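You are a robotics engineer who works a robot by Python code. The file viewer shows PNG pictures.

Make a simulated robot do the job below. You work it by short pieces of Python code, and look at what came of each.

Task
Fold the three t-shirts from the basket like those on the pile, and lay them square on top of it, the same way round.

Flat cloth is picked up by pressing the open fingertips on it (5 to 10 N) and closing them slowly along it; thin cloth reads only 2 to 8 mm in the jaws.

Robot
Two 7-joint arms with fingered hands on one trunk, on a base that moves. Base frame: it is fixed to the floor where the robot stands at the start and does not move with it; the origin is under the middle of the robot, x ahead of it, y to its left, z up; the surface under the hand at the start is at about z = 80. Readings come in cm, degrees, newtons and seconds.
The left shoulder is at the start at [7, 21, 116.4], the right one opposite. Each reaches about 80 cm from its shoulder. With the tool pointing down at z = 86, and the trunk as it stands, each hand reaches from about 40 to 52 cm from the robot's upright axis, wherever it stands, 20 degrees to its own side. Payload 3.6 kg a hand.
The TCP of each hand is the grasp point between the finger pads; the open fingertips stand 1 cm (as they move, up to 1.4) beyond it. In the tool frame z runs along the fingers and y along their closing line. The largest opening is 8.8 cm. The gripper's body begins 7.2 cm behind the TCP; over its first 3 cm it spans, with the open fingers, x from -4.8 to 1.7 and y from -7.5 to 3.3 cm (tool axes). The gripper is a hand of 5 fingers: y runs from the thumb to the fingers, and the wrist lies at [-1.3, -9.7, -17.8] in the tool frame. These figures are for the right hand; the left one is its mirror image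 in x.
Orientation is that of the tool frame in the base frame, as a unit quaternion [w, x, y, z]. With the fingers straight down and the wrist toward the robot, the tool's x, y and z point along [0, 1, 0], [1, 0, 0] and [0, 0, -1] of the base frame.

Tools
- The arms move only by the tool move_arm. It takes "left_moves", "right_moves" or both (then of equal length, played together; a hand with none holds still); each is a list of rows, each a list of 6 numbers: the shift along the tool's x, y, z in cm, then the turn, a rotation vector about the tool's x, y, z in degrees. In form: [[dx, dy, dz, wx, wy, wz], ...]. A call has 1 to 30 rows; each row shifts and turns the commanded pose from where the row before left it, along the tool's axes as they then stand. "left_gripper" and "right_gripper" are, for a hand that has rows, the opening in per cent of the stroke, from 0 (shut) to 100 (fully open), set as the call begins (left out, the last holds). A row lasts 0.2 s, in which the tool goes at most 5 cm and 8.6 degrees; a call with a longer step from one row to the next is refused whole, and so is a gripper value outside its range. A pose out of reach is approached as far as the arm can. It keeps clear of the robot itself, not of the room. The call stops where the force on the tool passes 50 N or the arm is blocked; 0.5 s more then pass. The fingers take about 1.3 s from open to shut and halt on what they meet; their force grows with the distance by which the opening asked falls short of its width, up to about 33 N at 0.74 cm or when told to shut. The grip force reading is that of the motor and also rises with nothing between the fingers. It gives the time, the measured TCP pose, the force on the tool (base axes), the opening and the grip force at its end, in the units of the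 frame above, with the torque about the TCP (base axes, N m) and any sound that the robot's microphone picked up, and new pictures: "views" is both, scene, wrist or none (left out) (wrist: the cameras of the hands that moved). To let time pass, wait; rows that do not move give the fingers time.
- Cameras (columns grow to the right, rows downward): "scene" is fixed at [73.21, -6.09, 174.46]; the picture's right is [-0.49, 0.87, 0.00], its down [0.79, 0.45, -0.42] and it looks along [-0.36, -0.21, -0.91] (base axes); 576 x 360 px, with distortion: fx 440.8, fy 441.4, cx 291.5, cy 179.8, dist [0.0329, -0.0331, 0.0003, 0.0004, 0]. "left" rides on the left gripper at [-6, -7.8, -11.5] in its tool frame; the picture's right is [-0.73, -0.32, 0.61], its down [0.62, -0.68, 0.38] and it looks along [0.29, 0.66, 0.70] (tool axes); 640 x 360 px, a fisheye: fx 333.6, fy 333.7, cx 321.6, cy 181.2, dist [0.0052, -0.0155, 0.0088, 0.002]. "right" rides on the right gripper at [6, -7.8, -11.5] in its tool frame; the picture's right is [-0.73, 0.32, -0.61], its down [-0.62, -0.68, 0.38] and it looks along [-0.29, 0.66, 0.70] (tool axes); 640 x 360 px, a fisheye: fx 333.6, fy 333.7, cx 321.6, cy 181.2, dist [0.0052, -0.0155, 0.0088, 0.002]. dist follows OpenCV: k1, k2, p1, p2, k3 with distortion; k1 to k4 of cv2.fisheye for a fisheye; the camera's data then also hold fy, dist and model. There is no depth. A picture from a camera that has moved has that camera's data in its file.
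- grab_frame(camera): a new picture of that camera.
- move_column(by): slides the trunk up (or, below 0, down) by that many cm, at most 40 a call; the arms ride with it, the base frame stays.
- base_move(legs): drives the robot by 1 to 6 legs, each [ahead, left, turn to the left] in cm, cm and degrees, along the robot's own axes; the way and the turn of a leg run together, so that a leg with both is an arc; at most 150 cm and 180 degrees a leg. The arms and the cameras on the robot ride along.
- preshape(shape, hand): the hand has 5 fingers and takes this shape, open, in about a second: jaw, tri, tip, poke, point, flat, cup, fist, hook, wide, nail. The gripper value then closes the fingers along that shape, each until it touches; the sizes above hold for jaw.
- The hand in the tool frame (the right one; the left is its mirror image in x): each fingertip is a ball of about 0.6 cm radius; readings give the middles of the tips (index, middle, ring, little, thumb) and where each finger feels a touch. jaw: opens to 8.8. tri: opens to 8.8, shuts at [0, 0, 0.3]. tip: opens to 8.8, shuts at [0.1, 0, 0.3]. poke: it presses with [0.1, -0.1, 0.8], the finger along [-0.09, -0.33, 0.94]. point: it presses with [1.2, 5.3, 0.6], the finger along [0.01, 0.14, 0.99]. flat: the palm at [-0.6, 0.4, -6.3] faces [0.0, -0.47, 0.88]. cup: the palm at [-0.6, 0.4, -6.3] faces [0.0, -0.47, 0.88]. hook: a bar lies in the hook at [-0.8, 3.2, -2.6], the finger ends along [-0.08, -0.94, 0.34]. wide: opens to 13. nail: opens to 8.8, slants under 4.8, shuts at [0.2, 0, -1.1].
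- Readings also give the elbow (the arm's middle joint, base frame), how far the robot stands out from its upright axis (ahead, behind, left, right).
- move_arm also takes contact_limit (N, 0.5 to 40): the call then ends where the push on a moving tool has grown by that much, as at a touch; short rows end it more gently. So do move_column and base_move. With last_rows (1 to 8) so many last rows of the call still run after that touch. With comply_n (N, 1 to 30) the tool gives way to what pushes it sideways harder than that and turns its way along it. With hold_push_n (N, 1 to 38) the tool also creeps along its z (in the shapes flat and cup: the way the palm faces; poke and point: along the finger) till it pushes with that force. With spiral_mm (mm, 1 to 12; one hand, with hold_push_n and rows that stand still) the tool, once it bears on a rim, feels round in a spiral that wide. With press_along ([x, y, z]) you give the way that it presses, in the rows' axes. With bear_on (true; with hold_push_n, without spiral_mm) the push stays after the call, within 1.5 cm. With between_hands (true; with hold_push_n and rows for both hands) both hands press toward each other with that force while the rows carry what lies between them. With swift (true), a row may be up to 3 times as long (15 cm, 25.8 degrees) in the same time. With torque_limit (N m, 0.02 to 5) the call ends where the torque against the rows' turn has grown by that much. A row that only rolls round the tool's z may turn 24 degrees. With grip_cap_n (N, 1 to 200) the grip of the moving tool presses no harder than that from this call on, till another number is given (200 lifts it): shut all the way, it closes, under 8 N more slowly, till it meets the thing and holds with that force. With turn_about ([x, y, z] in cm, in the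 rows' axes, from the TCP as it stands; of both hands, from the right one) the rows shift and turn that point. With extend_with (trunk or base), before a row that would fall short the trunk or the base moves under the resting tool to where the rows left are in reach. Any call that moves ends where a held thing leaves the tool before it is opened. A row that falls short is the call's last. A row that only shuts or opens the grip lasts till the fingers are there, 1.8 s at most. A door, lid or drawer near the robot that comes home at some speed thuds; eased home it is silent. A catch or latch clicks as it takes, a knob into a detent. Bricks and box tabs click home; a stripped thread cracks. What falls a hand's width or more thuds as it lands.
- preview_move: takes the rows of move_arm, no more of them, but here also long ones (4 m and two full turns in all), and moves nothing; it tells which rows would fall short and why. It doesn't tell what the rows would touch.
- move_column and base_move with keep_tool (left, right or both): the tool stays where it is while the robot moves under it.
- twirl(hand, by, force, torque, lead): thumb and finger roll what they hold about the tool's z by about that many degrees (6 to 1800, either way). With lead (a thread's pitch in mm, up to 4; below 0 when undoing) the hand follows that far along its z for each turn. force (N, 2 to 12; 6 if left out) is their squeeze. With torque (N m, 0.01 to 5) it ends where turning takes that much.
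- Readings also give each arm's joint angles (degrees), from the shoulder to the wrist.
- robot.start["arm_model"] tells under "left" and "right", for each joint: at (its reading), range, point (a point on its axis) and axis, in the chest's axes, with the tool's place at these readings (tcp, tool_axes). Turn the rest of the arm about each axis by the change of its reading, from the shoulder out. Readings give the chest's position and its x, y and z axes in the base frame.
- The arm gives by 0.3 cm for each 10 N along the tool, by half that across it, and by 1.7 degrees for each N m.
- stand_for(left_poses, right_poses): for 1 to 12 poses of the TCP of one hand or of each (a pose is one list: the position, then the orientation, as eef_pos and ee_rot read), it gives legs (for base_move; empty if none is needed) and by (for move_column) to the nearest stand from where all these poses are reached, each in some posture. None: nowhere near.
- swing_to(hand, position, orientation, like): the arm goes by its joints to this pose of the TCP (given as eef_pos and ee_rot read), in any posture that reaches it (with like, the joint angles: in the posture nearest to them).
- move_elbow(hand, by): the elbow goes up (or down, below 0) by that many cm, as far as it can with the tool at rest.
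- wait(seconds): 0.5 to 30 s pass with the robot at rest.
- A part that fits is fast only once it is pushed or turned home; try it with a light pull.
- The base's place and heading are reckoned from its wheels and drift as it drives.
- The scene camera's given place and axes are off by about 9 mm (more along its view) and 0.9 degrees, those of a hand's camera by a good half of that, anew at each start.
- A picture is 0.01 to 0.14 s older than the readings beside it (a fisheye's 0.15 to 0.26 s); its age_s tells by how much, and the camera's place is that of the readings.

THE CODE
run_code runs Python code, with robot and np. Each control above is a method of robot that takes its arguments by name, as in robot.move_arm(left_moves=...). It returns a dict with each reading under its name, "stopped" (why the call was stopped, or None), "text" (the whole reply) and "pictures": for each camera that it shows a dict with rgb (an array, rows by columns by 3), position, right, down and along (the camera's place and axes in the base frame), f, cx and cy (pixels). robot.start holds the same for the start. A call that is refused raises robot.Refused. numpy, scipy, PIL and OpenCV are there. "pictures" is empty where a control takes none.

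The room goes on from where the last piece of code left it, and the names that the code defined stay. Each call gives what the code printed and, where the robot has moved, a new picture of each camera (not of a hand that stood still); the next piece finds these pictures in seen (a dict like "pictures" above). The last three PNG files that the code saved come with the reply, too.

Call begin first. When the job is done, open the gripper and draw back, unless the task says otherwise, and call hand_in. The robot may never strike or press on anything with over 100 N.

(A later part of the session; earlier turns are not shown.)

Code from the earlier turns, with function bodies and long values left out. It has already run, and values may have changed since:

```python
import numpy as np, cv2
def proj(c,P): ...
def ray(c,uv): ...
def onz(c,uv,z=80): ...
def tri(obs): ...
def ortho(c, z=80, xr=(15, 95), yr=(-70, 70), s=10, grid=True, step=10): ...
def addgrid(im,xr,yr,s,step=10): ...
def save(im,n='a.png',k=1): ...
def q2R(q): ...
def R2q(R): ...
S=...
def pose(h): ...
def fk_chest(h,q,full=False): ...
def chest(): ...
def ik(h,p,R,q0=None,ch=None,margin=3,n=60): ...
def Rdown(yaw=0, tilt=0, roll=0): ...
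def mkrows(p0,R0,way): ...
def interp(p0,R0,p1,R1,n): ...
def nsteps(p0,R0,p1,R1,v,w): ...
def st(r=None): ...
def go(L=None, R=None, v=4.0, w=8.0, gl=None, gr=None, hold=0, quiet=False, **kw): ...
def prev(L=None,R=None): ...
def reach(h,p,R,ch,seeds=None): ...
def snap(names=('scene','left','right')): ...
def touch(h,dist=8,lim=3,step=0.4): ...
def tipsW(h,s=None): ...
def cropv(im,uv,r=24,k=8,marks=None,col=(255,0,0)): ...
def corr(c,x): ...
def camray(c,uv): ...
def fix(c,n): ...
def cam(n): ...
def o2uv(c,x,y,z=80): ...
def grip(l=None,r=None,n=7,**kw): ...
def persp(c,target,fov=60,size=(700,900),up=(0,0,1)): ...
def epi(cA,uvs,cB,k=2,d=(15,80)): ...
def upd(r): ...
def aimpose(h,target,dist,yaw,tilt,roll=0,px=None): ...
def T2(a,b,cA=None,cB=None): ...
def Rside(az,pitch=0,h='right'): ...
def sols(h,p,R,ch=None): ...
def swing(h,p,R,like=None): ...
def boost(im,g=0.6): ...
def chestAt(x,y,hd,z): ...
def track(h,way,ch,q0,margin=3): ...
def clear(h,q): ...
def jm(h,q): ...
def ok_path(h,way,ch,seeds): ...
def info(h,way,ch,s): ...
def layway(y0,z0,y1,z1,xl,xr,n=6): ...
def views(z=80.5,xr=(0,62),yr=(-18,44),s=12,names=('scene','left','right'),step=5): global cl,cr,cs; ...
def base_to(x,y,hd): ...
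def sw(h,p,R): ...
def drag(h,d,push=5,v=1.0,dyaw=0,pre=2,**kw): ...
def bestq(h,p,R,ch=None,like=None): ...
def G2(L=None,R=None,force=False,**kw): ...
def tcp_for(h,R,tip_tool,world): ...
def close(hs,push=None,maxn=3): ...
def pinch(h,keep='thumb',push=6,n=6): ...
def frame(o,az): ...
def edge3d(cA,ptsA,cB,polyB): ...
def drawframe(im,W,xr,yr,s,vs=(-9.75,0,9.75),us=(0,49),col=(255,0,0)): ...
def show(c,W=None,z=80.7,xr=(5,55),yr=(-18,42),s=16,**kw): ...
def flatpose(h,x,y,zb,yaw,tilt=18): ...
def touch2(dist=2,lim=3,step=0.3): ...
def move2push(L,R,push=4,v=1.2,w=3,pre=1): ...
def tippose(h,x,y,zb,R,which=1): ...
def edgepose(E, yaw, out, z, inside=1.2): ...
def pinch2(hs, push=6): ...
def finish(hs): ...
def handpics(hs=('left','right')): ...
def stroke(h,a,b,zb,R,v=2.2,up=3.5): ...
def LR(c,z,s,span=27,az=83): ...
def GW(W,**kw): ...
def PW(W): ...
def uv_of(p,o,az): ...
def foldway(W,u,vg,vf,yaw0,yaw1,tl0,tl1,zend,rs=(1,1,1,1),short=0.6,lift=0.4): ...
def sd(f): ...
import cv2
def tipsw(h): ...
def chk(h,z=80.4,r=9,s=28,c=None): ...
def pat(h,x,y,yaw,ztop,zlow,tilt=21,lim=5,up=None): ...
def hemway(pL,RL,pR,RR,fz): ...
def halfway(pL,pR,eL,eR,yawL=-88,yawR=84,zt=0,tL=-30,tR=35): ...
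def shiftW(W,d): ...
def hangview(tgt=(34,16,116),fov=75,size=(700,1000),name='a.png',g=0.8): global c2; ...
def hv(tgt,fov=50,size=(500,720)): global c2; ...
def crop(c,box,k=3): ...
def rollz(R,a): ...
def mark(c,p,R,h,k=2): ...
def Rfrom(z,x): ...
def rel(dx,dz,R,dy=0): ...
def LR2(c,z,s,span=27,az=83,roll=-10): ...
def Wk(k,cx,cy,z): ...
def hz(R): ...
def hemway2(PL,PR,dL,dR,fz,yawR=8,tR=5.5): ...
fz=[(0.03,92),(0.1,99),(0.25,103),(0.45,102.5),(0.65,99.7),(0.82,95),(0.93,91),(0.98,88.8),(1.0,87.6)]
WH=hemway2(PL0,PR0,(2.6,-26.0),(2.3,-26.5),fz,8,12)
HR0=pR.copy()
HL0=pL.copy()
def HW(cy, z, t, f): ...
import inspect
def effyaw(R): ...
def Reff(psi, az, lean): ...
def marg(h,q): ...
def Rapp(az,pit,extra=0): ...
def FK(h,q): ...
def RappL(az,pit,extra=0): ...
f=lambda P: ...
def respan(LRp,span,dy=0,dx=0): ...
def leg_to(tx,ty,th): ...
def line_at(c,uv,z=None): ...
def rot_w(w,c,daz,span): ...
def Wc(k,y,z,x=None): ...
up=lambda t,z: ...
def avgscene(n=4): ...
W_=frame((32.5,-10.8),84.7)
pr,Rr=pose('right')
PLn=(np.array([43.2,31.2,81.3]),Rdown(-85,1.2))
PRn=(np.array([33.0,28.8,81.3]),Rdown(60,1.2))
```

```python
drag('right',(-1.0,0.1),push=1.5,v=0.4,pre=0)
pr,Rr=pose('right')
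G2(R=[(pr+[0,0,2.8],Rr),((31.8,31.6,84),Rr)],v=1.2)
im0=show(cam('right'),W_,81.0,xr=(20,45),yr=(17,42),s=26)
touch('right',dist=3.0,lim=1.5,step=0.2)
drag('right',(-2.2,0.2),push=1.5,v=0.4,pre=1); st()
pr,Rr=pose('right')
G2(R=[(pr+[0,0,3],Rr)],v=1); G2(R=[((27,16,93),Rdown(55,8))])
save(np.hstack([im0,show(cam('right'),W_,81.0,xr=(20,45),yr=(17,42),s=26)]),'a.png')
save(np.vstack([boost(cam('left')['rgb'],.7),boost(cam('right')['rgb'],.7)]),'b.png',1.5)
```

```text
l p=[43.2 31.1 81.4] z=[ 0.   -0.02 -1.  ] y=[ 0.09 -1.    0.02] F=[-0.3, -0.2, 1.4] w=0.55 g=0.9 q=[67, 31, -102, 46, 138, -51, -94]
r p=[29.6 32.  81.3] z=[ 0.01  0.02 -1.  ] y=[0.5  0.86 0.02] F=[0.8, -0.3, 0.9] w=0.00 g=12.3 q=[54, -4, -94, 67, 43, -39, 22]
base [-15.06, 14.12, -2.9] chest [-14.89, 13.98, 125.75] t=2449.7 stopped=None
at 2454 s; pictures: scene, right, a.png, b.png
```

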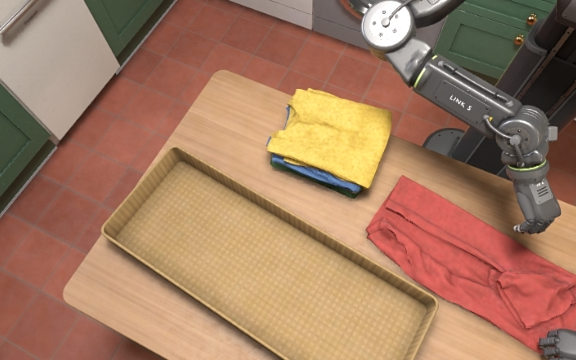

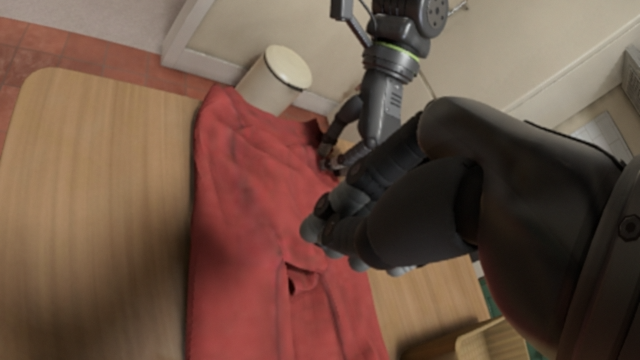

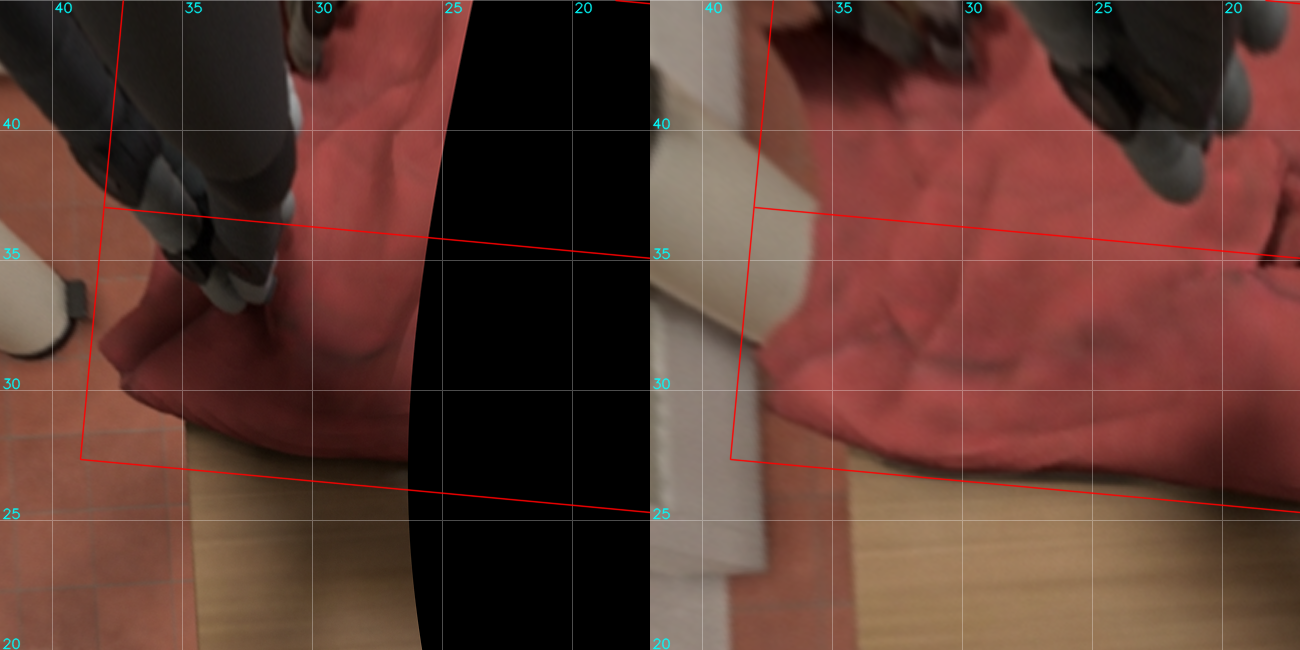

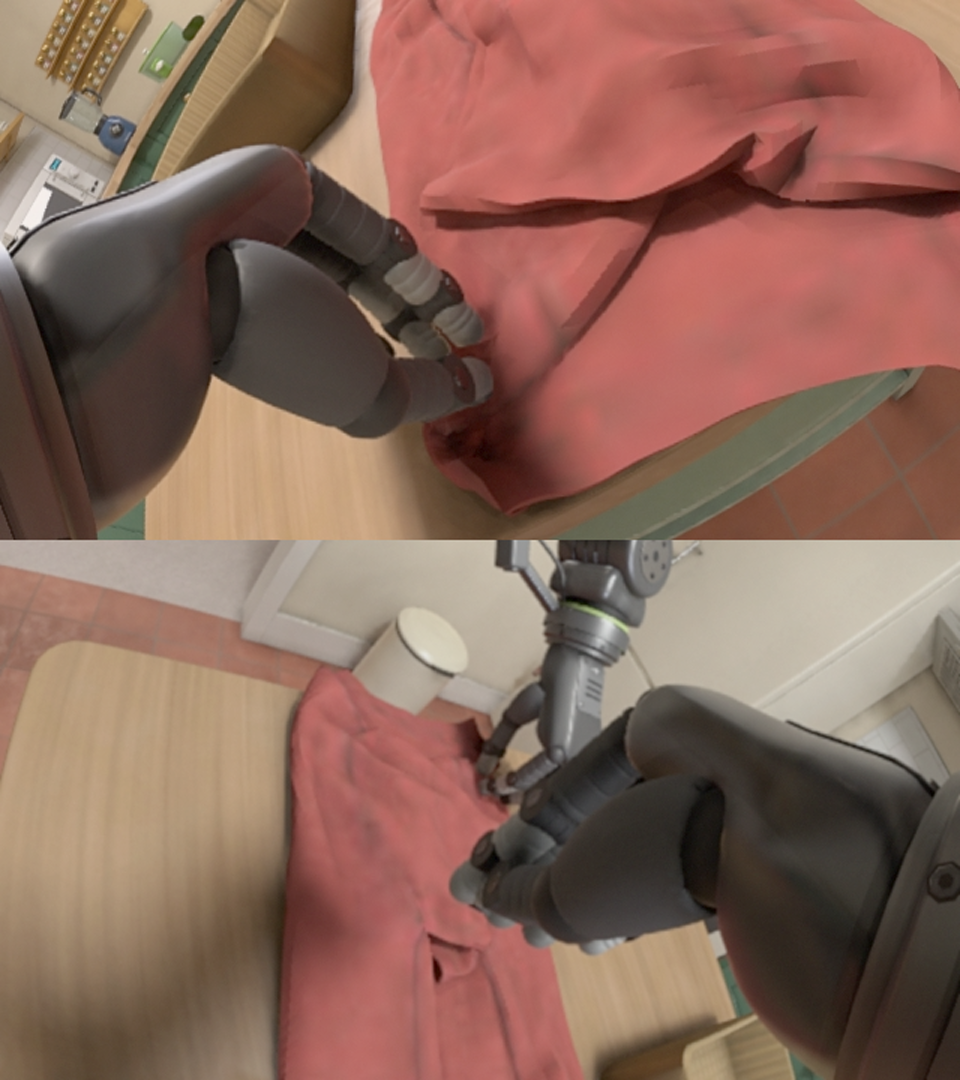

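```python
pl,Rl=pose('left')
G2(L=[(pl+[0,0,1.2],Rl)],gl=25,v=0.5)
G2(L=[(pl+[0,0,6],Rl),((38,35,96),Rdown(-60,8))],R=[((28,8,96),Rdown(40,8)),((30,0,96),Rdown(30,8))])
r=upd(robot.move_column(by=2.5))
base_to(-24,13,-5); st()
Wst=frame((32.6,-10.0),84.7); T_=frame((23.6,-9.5),95)
a0=(Wst(40.5,-6,84),Rdown(-70,1.2)); a1=(T_(40.5,-6,81.5),Rdown(-59.7,1.2))
b0=(Wst(6.5,-6.6,84),Rdown(25,1.2)); b1=(T_(6.5,-6.6,81.5),Rdown(35.3,1.2))
print(a0[0],a1[0],b0[0],b1[0])
print(prev(L=[up(a0,90),a0,a1],R=[up(b0,92),b0,b1]).split('\n')[0:2])
save(np.hstack([show(cam('left'),Wst,81,xr=(15,50),yr=(-15,42),s=14),show(cam('right'),Wst,81,xr=(15,50),yr=(-15,42),s=14)]),'a.png')
```

```text
l p=[29.9 31.9 98.6] z=[ 0.06 -0.13 -0.99] y=[ 0.46 -0.88  0.14] F=[-0.6, 0.1, -1.2] w=2.25 g=0.0 q=[89, 64, -114, 97, 122, -27, -50]
r p=[20.4 -2.7 98.2] z=[ 0.12  0.07 -0.99] y=[0.88 0.46 0.14] F=[-0.3, -1.0, -0.8] w=0.00 g=11.8 q=[54, 56, -78, 126, 32, -52, 47]
base [-24.08, 12.71, -5.4] chest [-23.83, 12.69, 128.71] t=2463.6 stopped=None
[30.3666606 30.8810738 84.       ] [14.09302423 30.32295082 81.5       ] [26.62862581 -2.91814358 84.        ] [16.45860266 -3.59996236 81.5       ]
['every row is in reach', 'left fingertips at the last pose, as now bent (base frame): [[14.6, 28.6, 81.2], [15.8, 29.4, 81.2], [17.0, 30.0, 81.5], [18.2, 30.5, 82.5], [13.2, 31.9, 81.2]]']
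at 2464 s; pictures: scene, right, left, a.png
```

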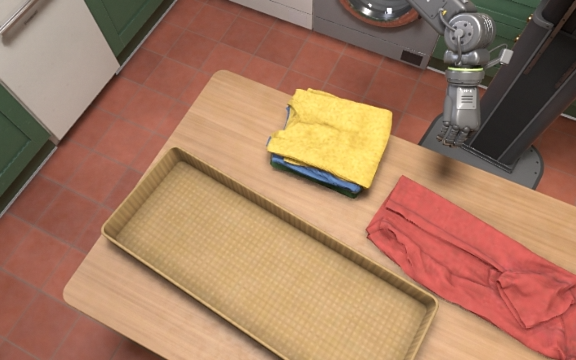

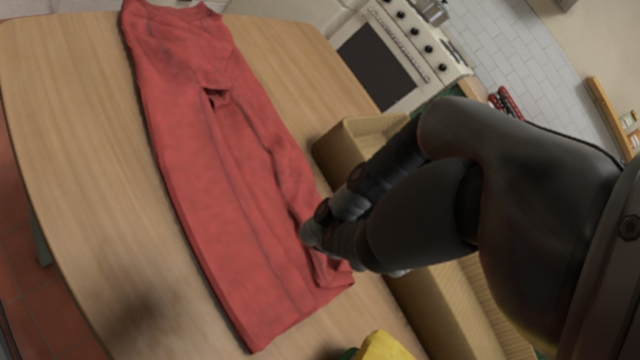

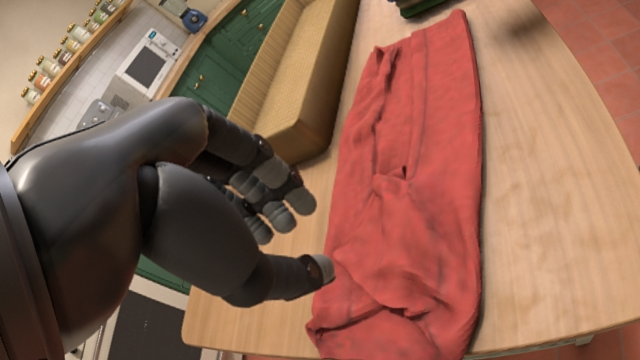

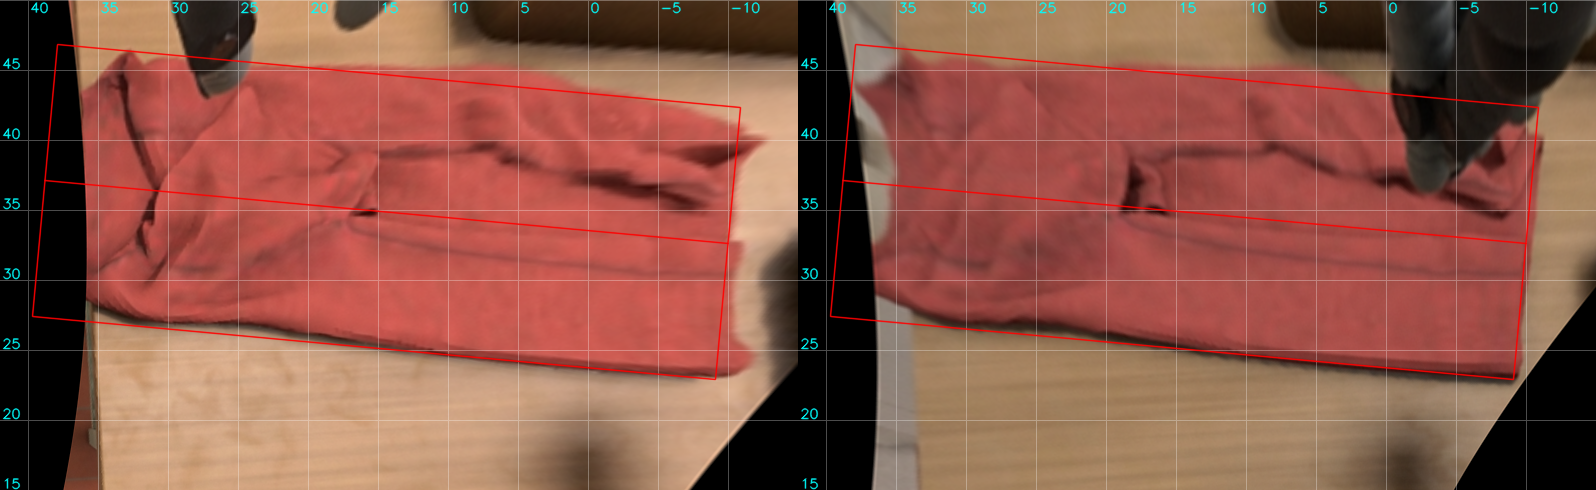

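```python
G2(L=[up(a0,90),a0],R=[up(b0,92),b0],gl=35,gr=35)
touch2(dist=3.3,lim=4)
pl,Rl=pose('left'); pr,Rr=pose('right')
move2push(a1,b1,push=4.5,v=1.0); st()
pl,Rl=pose('left'); pr,Rr=pose('right')
G2(L=(pl+[0,0,1.5],Rl),R=(pr+[0,0,1.5],Rr),v=0.6)
G2(L=[(pl+[0,0,8],Rl),((16,36,100),Rdown(-55,8))],R=[(pr+[0,0,8],Rr),((18,-7,100),Rdown(45,10))])
save(np.hstack([show(cam('left'),T_,81,xr=(5,42),yr=(-18,42),s=13),show(cam('right'),T_,81,xr=(5,42),yr=(-18,42),s=13)]),'a.png')
save(show(avgscene(),frame((23.6-1.1,-9.5+1.3),95),81.2,xr=(5,42),yr=(-20,38),s=22),'b.png')
```

```text
l p=[14.3 30.3 81.2] z=[ 0.01 -0.02 -1.  ] y=[ 0.51 -0.86  0.02] F=[1.9, 0.3, 4.8] w=1.90 g=0.6 q=[83, 52, -148, 109, 138, 15, -66]
r p=[16.5 -3.6 81.3] z=[ 0.02  0.01 -1.  ] y=[0.81 0.58 0.02] F=[1.5, 0.6, 5.0] w=2.96 g=0.0 q=[39, 50, -84, 106, 22, -34, 39]
base [-24.09, 12.71, -5.4] chest [-23.79, 12.63, 128.66] t=2478.6 stopped=None
Traceback (most recent call last):
  File "code453", line 7, in <module>
    G2(L=[(pl+[0,0,8],Rl),((16,36,100),Rdown(-55,8))],R=[(pr+[0,0,8],Rr),((18,-7,100),Rdown(45,10))])
    ~~^^^^^^^^^^^^^^^^^^^^^^^^^^^^^^^^^^^^^^^^^^^^^^^^^^^^^^^^^^^^^^^^^^^^^^^^^^^^^^^^^^^^^^^^^^^^^^^
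  File "code50", line 25, in G2
    if not tx.startswith('every') and not force: raise RuntimeError('\n'.join(l for l in tx.split('\n') if 'fingertips' not in l))
                                                 ^^^^^^^^^^^^^^^^^^^^^^^^^^^^^^^^^^^^^^^^^^^^^^^^^^^^^^^^^^^^^^^^^^^^^^^^^^^^^^^^^
RuntimeError: left hand would fall short: row 1, 2 (row 1: joint 3, 5 at its end (1 is at the shoulder); short by 3.6 cm and 1.0 degrees; another posture of the arm reaches the last pose; with extend_with the robot looks for a place from which the rows are in reach)
at 2480 s; pictures: scene, right, left
```

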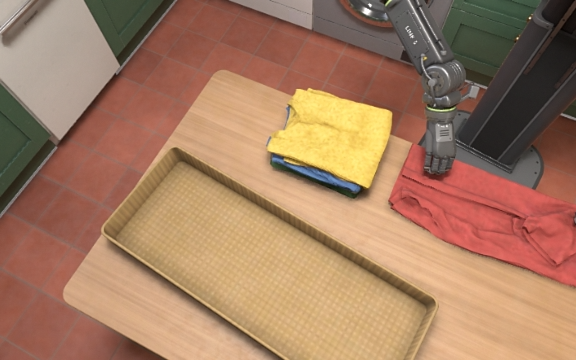

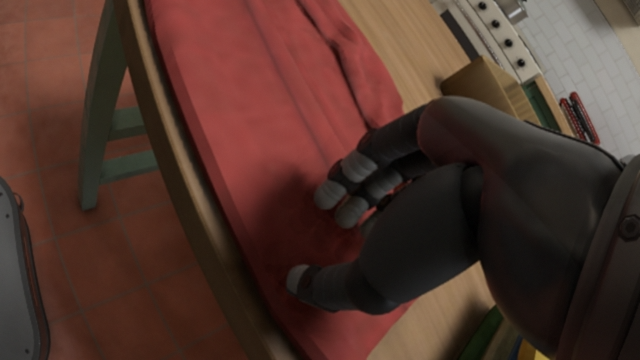

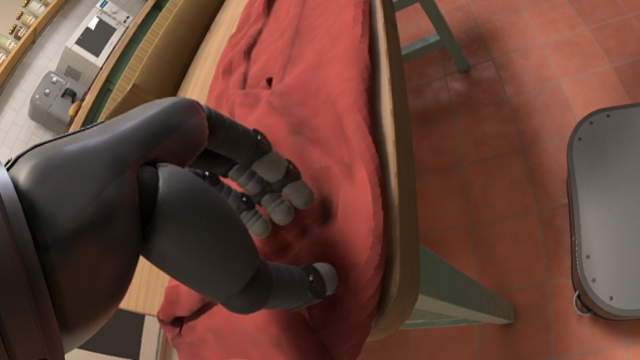

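```python
r=upd(robot.move_column(by=9)); st()
sw('left',(18,35,101),Rdown(-55,8))
G2(R=[((18,-7,101),Rdown(45,10))]); st()
save(np.hstack([show(cam('left'),T_,81,xr=(5,42),yr=(-18,42),s=13),show(cam('right'),T_,81,xr=(5,42),yr=(-18,42),s=13)]),'a.png')
save(show(avgscene(),frame((23.6-1.1,-9.5+1.3),95),81.2,xr=(5,42),yr=(-20,38),s=22),'b.png')
```

```text
l p=[14.  30.5 91.5] z=[ 0.01 -0.02 -1.  ] y=[ 0.5  -0.86  0.02] F=[-0.1, -0.7, -1.1] w=3.22 g=0.1 q=[84, 55, -146, 111, 147, 14, -77]
r p=[16.5 -3.6 91.4] z=[ 0.02  0.01 -1.  ] y=[0.82 0.58 0.02] F=[0.1, 1.1, 0.2] w=3.05 g=0.0 q=[40, 51, -84, 108, 23, -36, 39]
base [-24.09, 12.71, -5.4] chest [-23.81, 12.71, 137.7] t=2482.1 stopped=None
l p=[ 17.9  34.9 101. ] z=[ 0.08 -0.11 -0.99] y=[ 0.57 -0.81  0.14] F=[0.4, -0.5, -1.1] w=3.29 g=0.0 q=[35, 81, -71, 117, 82, -19, -23]
r p=[ 18.   -7.2 100.9] z=[ 0.12  0.12 -0.99] y=[0.7  0.69 0.17] F=[0.2, 0.1, -0.8] w=3.05 g=0.1 q=[55, 65, -91, 117, 47, -23, 18]
base [-24.09, 12.72, -5.4] chest [-23.82, 12.63, 137.45] t=2486.1 stopped=None
at 2486 s; pictures: scene, right, left, a.png, b.png
```

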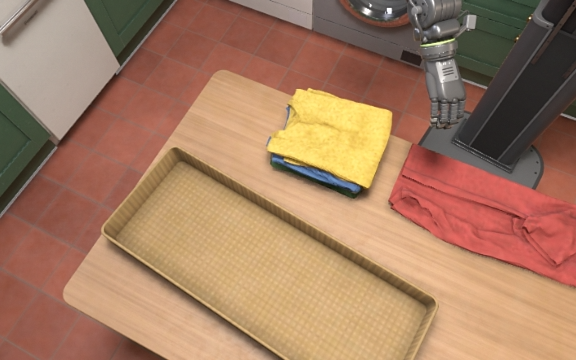

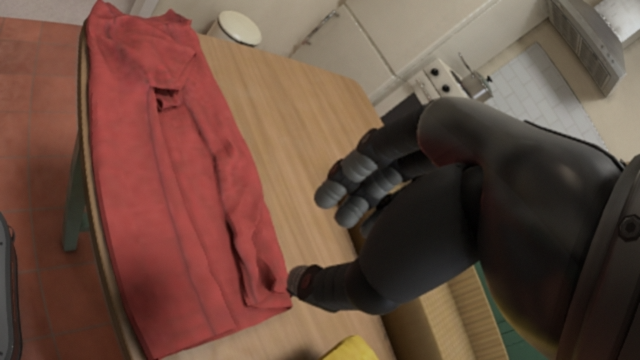

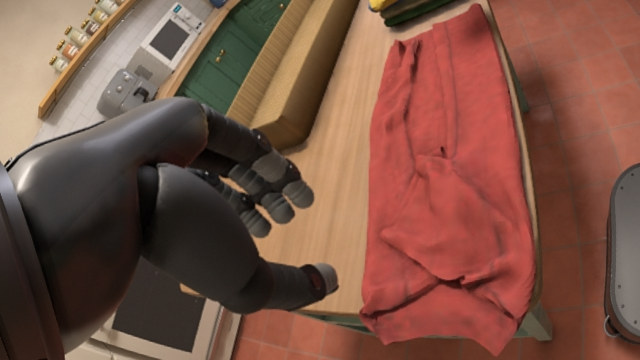

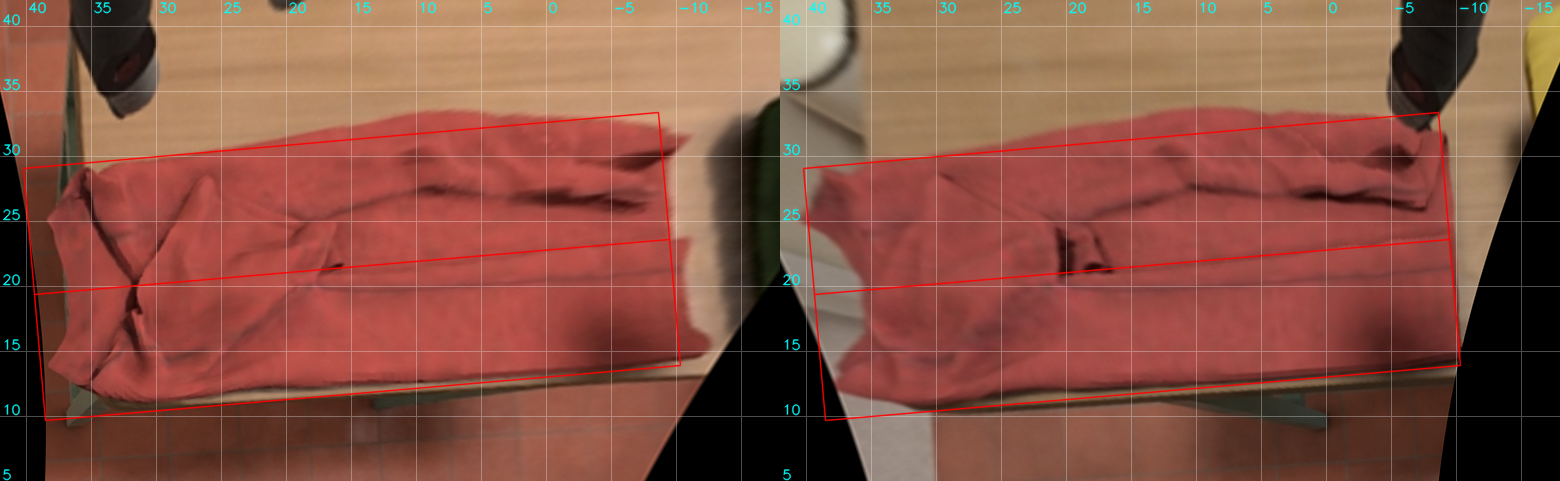

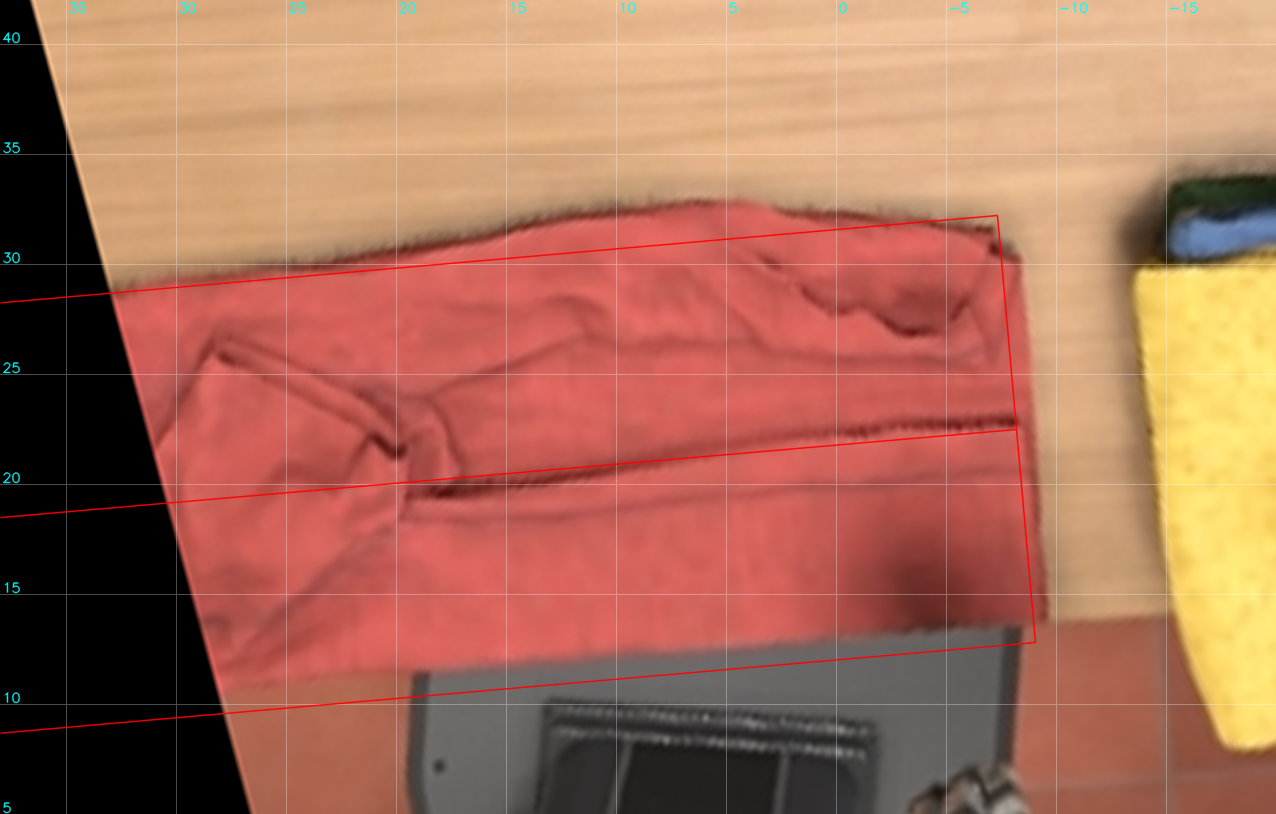

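```python
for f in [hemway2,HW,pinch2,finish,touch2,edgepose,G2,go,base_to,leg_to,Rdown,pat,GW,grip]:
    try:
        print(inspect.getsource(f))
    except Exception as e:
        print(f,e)
st()
c=avgscene()
save(c['rgb'],'sc.png',2)
```

```text
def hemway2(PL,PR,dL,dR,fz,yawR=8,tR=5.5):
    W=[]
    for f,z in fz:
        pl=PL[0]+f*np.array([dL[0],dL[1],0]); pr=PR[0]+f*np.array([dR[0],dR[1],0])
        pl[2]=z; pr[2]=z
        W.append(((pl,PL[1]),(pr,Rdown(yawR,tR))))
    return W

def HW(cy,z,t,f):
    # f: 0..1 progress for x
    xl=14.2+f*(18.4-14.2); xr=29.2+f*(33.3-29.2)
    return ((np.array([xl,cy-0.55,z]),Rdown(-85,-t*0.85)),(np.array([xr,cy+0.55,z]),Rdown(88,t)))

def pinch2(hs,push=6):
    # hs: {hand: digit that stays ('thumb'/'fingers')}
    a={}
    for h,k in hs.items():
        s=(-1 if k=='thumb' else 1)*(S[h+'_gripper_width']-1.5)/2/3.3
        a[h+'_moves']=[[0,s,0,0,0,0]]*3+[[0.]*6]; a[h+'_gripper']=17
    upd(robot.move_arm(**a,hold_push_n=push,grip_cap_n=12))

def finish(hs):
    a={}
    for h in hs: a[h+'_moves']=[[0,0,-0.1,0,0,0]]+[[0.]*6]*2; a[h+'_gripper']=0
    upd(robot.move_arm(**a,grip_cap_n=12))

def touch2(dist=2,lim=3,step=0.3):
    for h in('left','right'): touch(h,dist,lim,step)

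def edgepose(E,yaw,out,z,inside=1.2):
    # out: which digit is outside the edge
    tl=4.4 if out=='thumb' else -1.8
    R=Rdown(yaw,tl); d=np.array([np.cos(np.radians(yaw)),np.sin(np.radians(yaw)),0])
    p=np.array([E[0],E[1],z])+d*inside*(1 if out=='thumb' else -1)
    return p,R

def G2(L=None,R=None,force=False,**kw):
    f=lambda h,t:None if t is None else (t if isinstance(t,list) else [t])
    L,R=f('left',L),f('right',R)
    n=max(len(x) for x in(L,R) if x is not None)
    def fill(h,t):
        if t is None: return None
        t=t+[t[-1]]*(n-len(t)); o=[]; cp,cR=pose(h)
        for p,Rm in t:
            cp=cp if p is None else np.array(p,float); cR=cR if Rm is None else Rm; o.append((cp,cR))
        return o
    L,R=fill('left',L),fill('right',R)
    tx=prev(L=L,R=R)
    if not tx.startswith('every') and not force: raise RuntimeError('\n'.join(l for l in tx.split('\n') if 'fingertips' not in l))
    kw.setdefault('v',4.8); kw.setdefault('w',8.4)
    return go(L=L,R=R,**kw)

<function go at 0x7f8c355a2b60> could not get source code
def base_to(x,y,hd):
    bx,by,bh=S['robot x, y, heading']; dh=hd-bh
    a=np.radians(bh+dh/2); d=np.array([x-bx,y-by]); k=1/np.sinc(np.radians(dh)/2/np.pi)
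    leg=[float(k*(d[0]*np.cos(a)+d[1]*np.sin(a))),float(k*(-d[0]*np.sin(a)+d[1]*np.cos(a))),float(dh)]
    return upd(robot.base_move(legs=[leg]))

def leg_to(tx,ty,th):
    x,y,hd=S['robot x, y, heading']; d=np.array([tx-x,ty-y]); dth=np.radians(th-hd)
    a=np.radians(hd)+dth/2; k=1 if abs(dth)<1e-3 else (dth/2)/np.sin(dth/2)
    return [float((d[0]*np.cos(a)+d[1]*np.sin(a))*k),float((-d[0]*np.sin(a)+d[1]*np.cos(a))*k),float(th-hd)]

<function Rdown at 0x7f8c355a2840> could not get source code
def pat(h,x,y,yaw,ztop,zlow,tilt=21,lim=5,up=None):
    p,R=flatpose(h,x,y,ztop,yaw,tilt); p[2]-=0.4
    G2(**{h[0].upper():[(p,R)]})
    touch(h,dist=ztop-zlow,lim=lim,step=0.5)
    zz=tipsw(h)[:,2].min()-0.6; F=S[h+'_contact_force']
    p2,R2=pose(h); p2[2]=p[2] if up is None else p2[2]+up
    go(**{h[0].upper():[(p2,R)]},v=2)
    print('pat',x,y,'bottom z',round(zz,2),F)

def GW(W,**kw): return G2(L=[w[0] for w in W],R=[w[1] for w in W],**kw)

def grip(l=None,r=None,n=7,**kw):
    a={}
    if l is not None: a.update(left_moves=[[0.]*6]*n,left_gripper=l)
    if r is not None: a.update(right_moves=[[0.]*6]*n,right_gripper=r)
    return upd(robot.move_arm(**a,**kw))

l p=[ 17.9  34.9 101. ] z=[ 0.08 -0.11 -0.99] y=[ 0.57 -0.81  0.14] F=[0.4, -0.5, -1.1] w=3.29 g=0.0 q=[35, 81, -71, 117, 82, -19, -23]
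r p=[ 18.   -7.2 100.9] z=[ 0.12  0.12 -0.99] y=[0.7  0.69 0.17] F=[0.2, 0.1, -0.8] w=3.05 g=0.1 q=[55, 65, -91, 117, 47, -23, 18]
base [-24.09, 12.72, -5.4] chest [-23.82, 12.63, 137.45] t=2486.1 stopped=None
at 2486 s; pictures: sc.png
```

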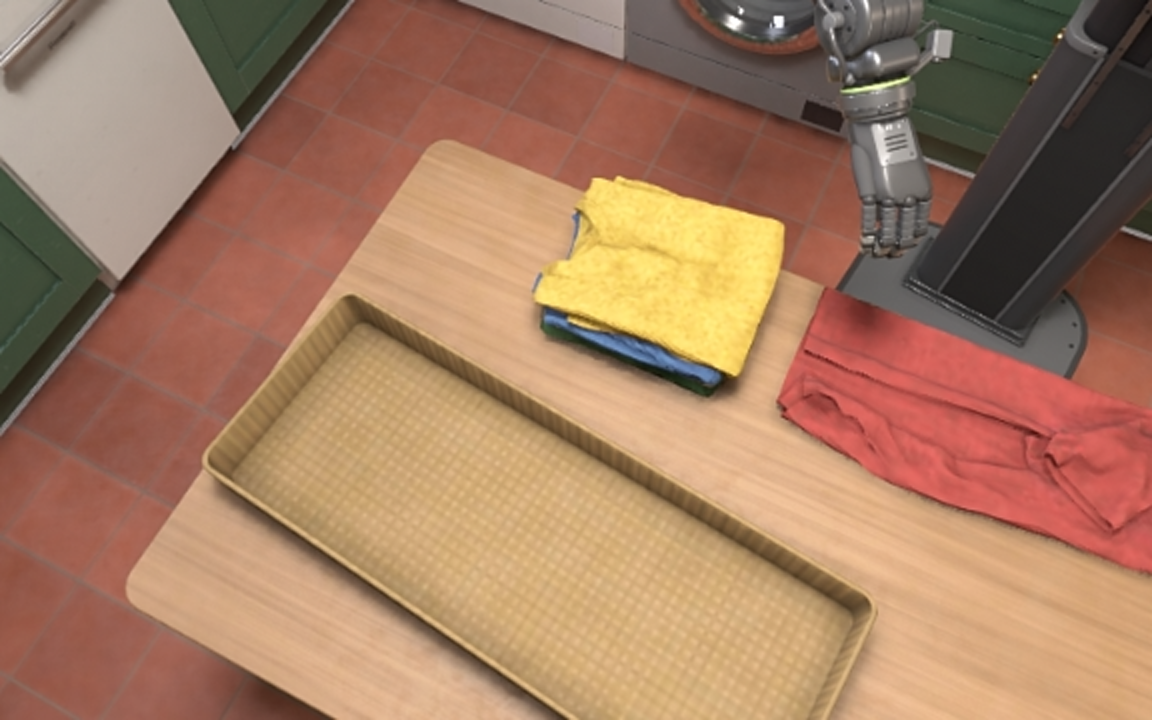

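```python
c=avgscene()
save(show(c,T_,z=80.6,xr=(5,45),yr=(-25,25),s=20),'o.png',1)
for w in WH: print(np.round(w[0][0],1),np.round(w[1][0],1))
print(fz)
print(HL0,HR0)
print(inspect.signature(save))
```

```text
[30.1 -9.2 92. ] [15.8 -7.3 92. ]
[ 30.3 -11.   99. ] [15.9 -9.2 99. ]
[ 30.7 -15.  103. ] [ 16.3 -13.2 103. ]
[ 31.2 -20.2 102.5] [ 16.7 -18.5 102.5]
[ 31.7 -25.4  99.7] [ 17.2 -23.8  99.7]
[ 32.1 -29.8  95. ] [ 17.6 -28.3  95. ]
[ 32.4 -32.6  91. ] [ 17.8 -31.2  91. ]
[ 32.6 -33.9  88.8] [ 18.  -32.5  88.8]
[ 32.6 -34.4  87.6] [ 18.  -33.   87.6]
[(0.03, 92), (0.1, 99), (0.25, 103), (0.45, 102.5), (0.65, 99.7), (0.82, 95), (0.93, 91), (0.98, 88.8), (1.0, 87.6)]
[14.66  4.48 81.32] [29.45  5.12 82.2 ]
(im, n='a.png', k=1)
at 2486 s; pictures: o.png
```

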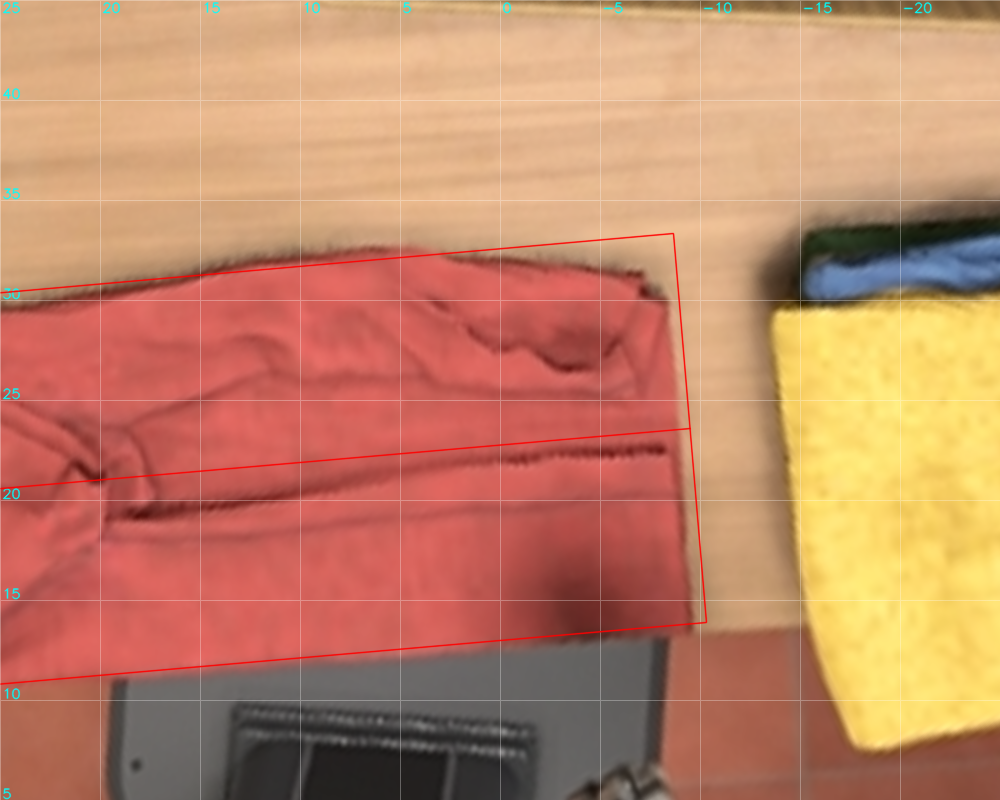

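```python
base_to(-22,-19,-8)
upd(robot.move_column(by=128-S['chest position'][2] if 'chest position' in S else -9.4,keep_tool='both'))
st()
hL=(np.array([29.9,-7.9,86.]),Rdown(-85,-4)); hR=(np.array([15.5,-5.8,86.]),Rdown(6,5.5))
print(prev(L=[up(hL,97),hL],R=[up(hR,97),hR]))
```

```text
l p=[ 21.6   1.2 101.2] z=[ 0.07 -0.12 -0.99] y=[ 0.53 -0.84  0.14] F=[-0.3, 0.2, -0.6] w=3.29 g=0.1 q=[44, 89, -66, 127, 90, -29, -19]
r p=[ 19.5 -41.1 101. ] z=[ 0.13  0.11 -0.99] y=[0.73 0.66 0.17] F=[-0.9, 0.6, -0.4] w=3.05 g=0.1 q=[67, 71, -88, 127, 62, -33, 14]
base [-21.6, -19.13, -8.3] chest [-21.32, -19.01, 128.16] t=2490.7 stopped=None
every row is in reach
left fingertips at the last pose, as now bent (base frame): [[29.6, -10.1, 85.4], [31.0, -10.1, 85.4], [32.4, -10.0, 85.7], [33.7, -10.0, 86.7], [29.7, -5.8, 85.8]]
right fingertips at the last pose, as now bent (base frame): [[17.6, -5.0, 85.8], [17.7, -6.5, 85.8], [17.9, -7.9, 86.1], [18.1, -9.1, 87.1], [13.4, -6.0, 85.4]]
at 2491 s; pictures: scene, right, left
```

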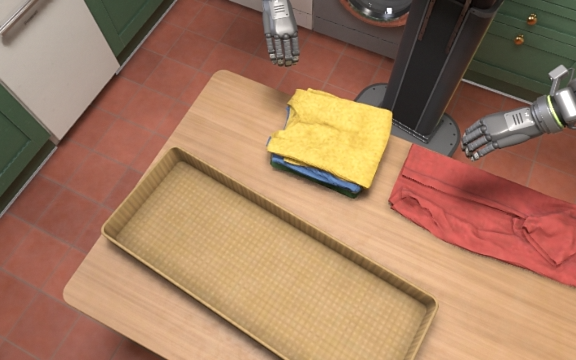

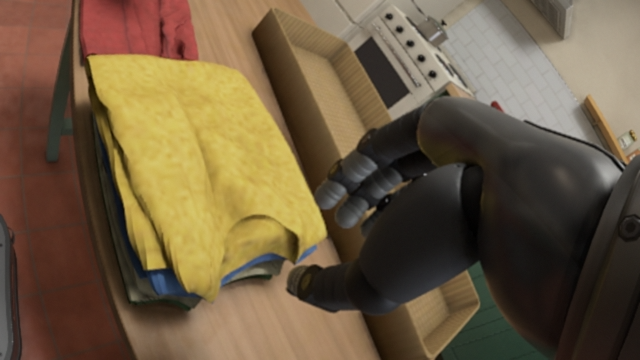

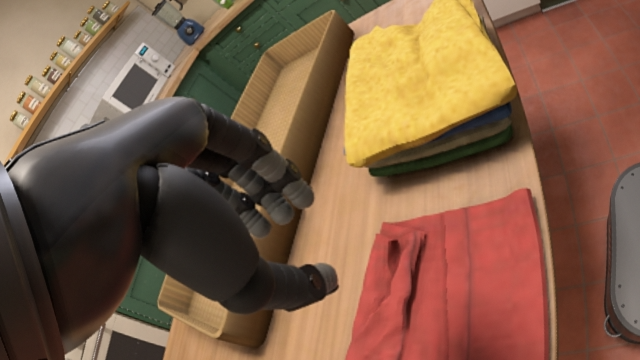

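```python
cl=cam('left')
save(show(cl,T_,z=80.5,xr=(8,40),yr=(-20,8),s=26),'o.png',1)
G2(L=[up(hL,99),up(hL,92),hL],R=[up(hR,99),up(hR,92),hR],gl=45,gr=45)
save(np.hstack([chk('left'),chk('right')]),'c.png',1)
```

```text
Traceback (most recent call last):
  File "code460", line 4, in <module>
    save(np.hstack([chk('left'),chk('right')]),'c.png',1)
         ~~~~~~~~~^^^^^^^^^^^^^^^^^^^^^^^^^^^^
ValueError: all the input array dimensions except for the concatenation axis must match exactly, but along dimension 0, the array at index 0 has size 505 and the array at index 1 has size 504
at 2494 s; pictures: scene, right, left, o.png
```

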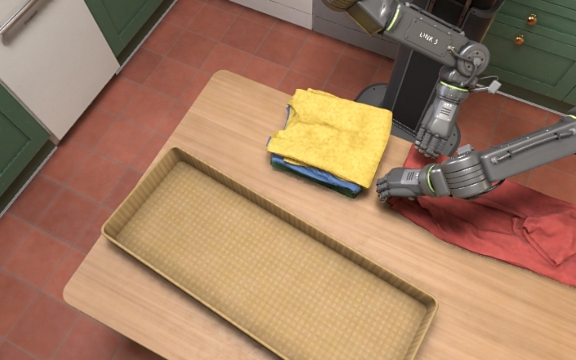

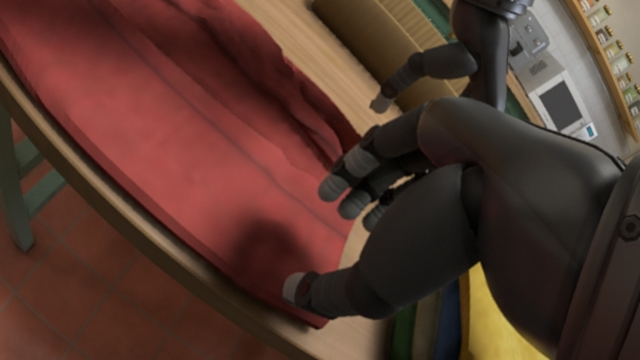

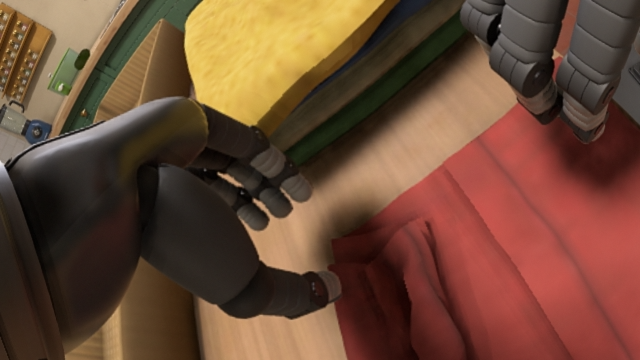

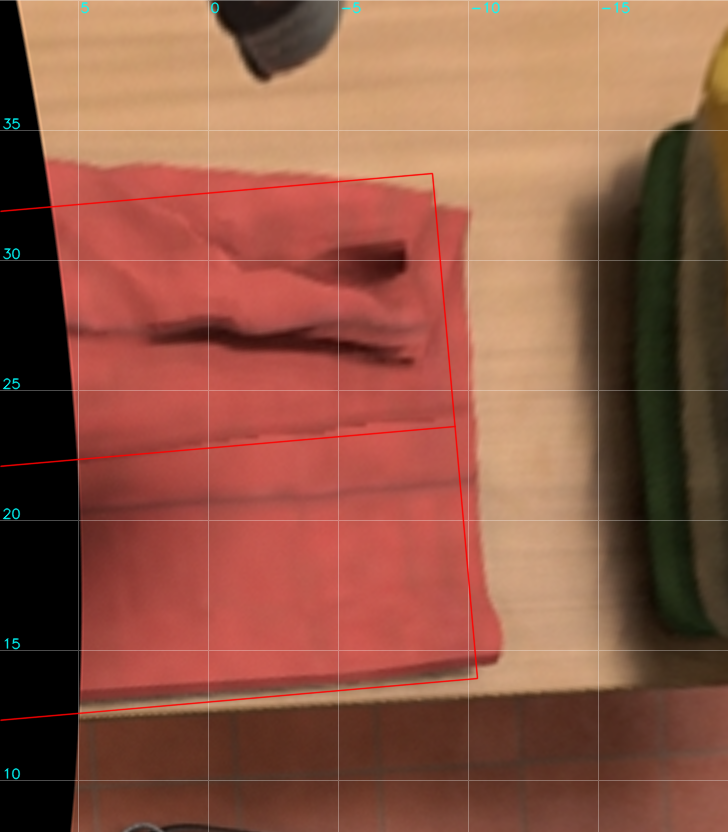

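```python
cl2=cam('left'); cr2=cam('right')
pa=persp(cl2,(29,-5,81),fov=45,size=(800,700)); pb=persp(cl,(29,-5,81),fov=26,size=(800,700))
save(np.hstack([boost(pa['rgb'],.8),boost(pb['rgb'],.8)]),'c.png',1)
save(show(cl2,T_,z=80.5,xr=(18,38),yr=(-14,6),s=40),'o.png',1)
print(cl2['position'],cl['position'])
```

```text
[22.82014521 -1.23057742 96.79899393] [ 10.92901085   5.62050774 110.65333899]
at 2494 s; pictures: c.png, o.png
```

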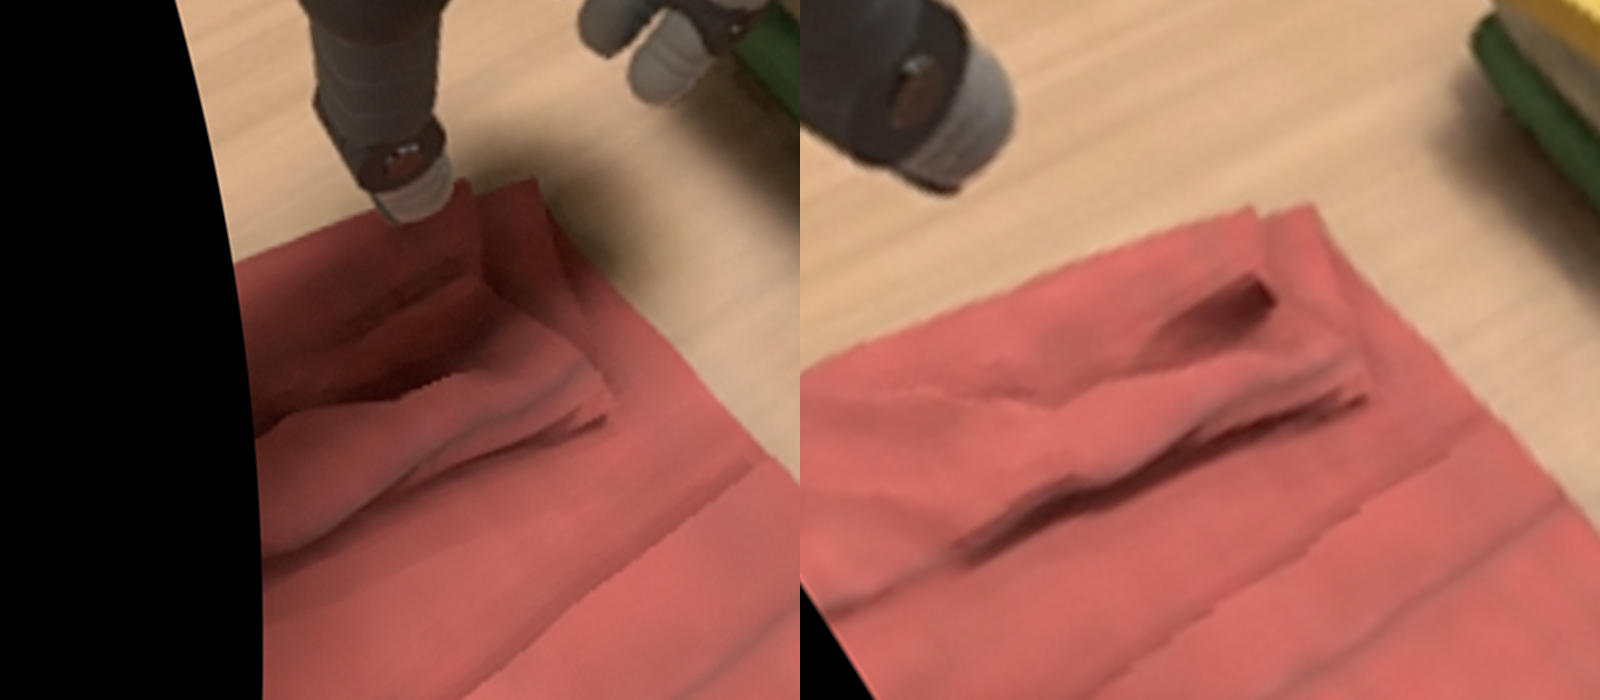

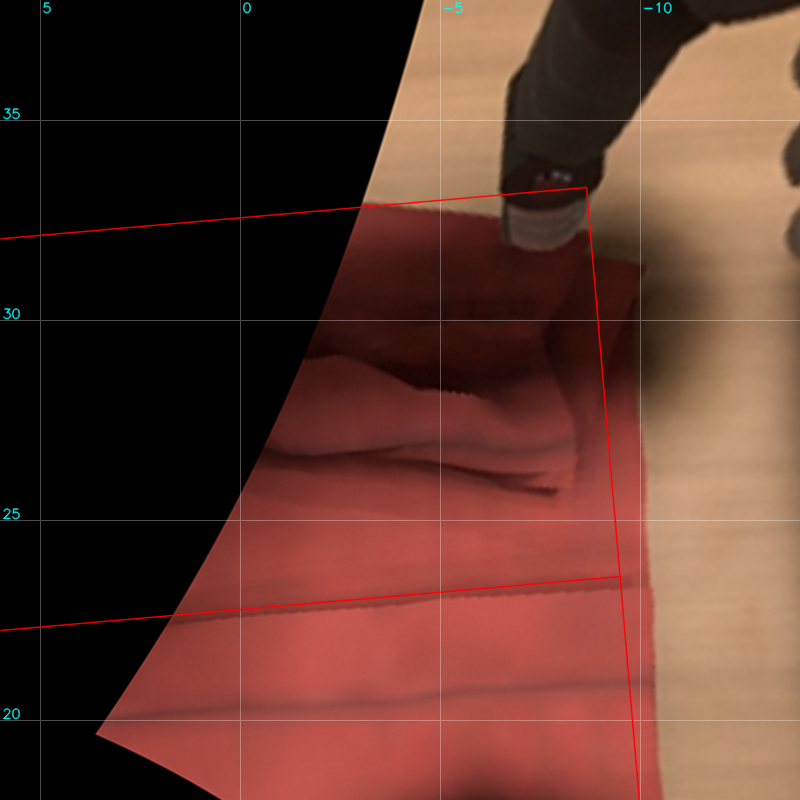

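```python
for nm,a,b in [('inner corner',(605,420),(565,400)),('ridge hem',(585,355),(545,345)),('dip',(470,275),(455,275)),('upper corner',(468,180),(452,205)),('base corner',(538,180),(512,205)),('near flap corner',(757,458),(690,425))]:
    print(nm,T2(a,b,pa,pb))
st(); print(tipsw('left'))
```

```text
[25.5 -7.3 81.7] d=85.9 [array([-2.1,  1.2]), array([ 1.7, -1. ])]
inner corner [25.46328951 -7.34326437 81.69223181]
[26.5 -7.4 82.5] d=87.0 [array([-2.9,  1.8]), array([ 2.3, -1.5])]
ridge hem [26.53137866 -7.44464138 82.51682835]
[28.6 -6.2 83.5] d=88.5 [array([-0.5,  0.2]), array([ 0.4, -0.1])]
dip [28.62593931 -6.23872557 83.52449644]
[30.1 -7.1 84. ] d=89.5 [array([-2.1,  1.4]), array([ 1.6, -1.1])]
upper corner [30.07688912 -7.06814276 84.04165814]
[29.5 -8.3 83.8] d=89.2 [array([-0.1,  0.1]), array([ 0.1, -0.1])]
base corner [29.54949816 -8.3498885  83.78113795]
[23.4 -9.3 81.9] d=85.7 [array([ 0.2, -0.1]), array([-0.1,  0.1])]
near flap corner [23.38459663 -9.25033316 81.88056686]
l p=[30.  -7.9 85.8] z=[-0.    0.06 -1.  ] y=[ 0.09 -0.99 -0.06] F=[0.0, -0.1, -0.6] w=3.96 g=0.1 q=[46, 46, -68, 85, 88, -53, -53]
r p=[15.6 -5.6 86. ] z=[ 0.1   0.01 -1.  ] y=[0.99 0.1  0.1 ] F=[0.3, 0.3, 0.9] w=3.80 g=0.1 q=[68, -16, -122, 90, 25, -80, 116]
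base [-21.6, -19.13, -8.3] chest [-21.33, -18.98, 127.83] t=2494.0 stopped=None
[[ 29.73838242 -10.48898468  85.3476918 ]
 [ 31.08153391 -10.35121685  85.32004958]
 [ 32.46733883 -10.36181562  85.62341798]
 [ 33.75001873 -10.46246235  86.56283402]
 [ 29.80232522  -5.29682632  85.70935859]]
at 2494 s; pictures: none, as the robot has not moved
```

```python
pr_=persp(cr2,(28,-4,81),fov=30,size=(1000,700))
im=np.ascontiguousarray(boost(pr_['rgb'],.7))
for z,col in [(80.5,(255,255,0)),(81.5,(0,255,0)),(82.5,(0,255,255))]:
    for y in range(-8,3,2):
        u=proj(pr_,np.array([[27.5,y,z]]))[0]; cv2.circle(im,(int(u[0]),int(u[1])),3,col,-1)
save(im,'c.png',1)
```

```text
at 2494 s; pictures: c.png
```

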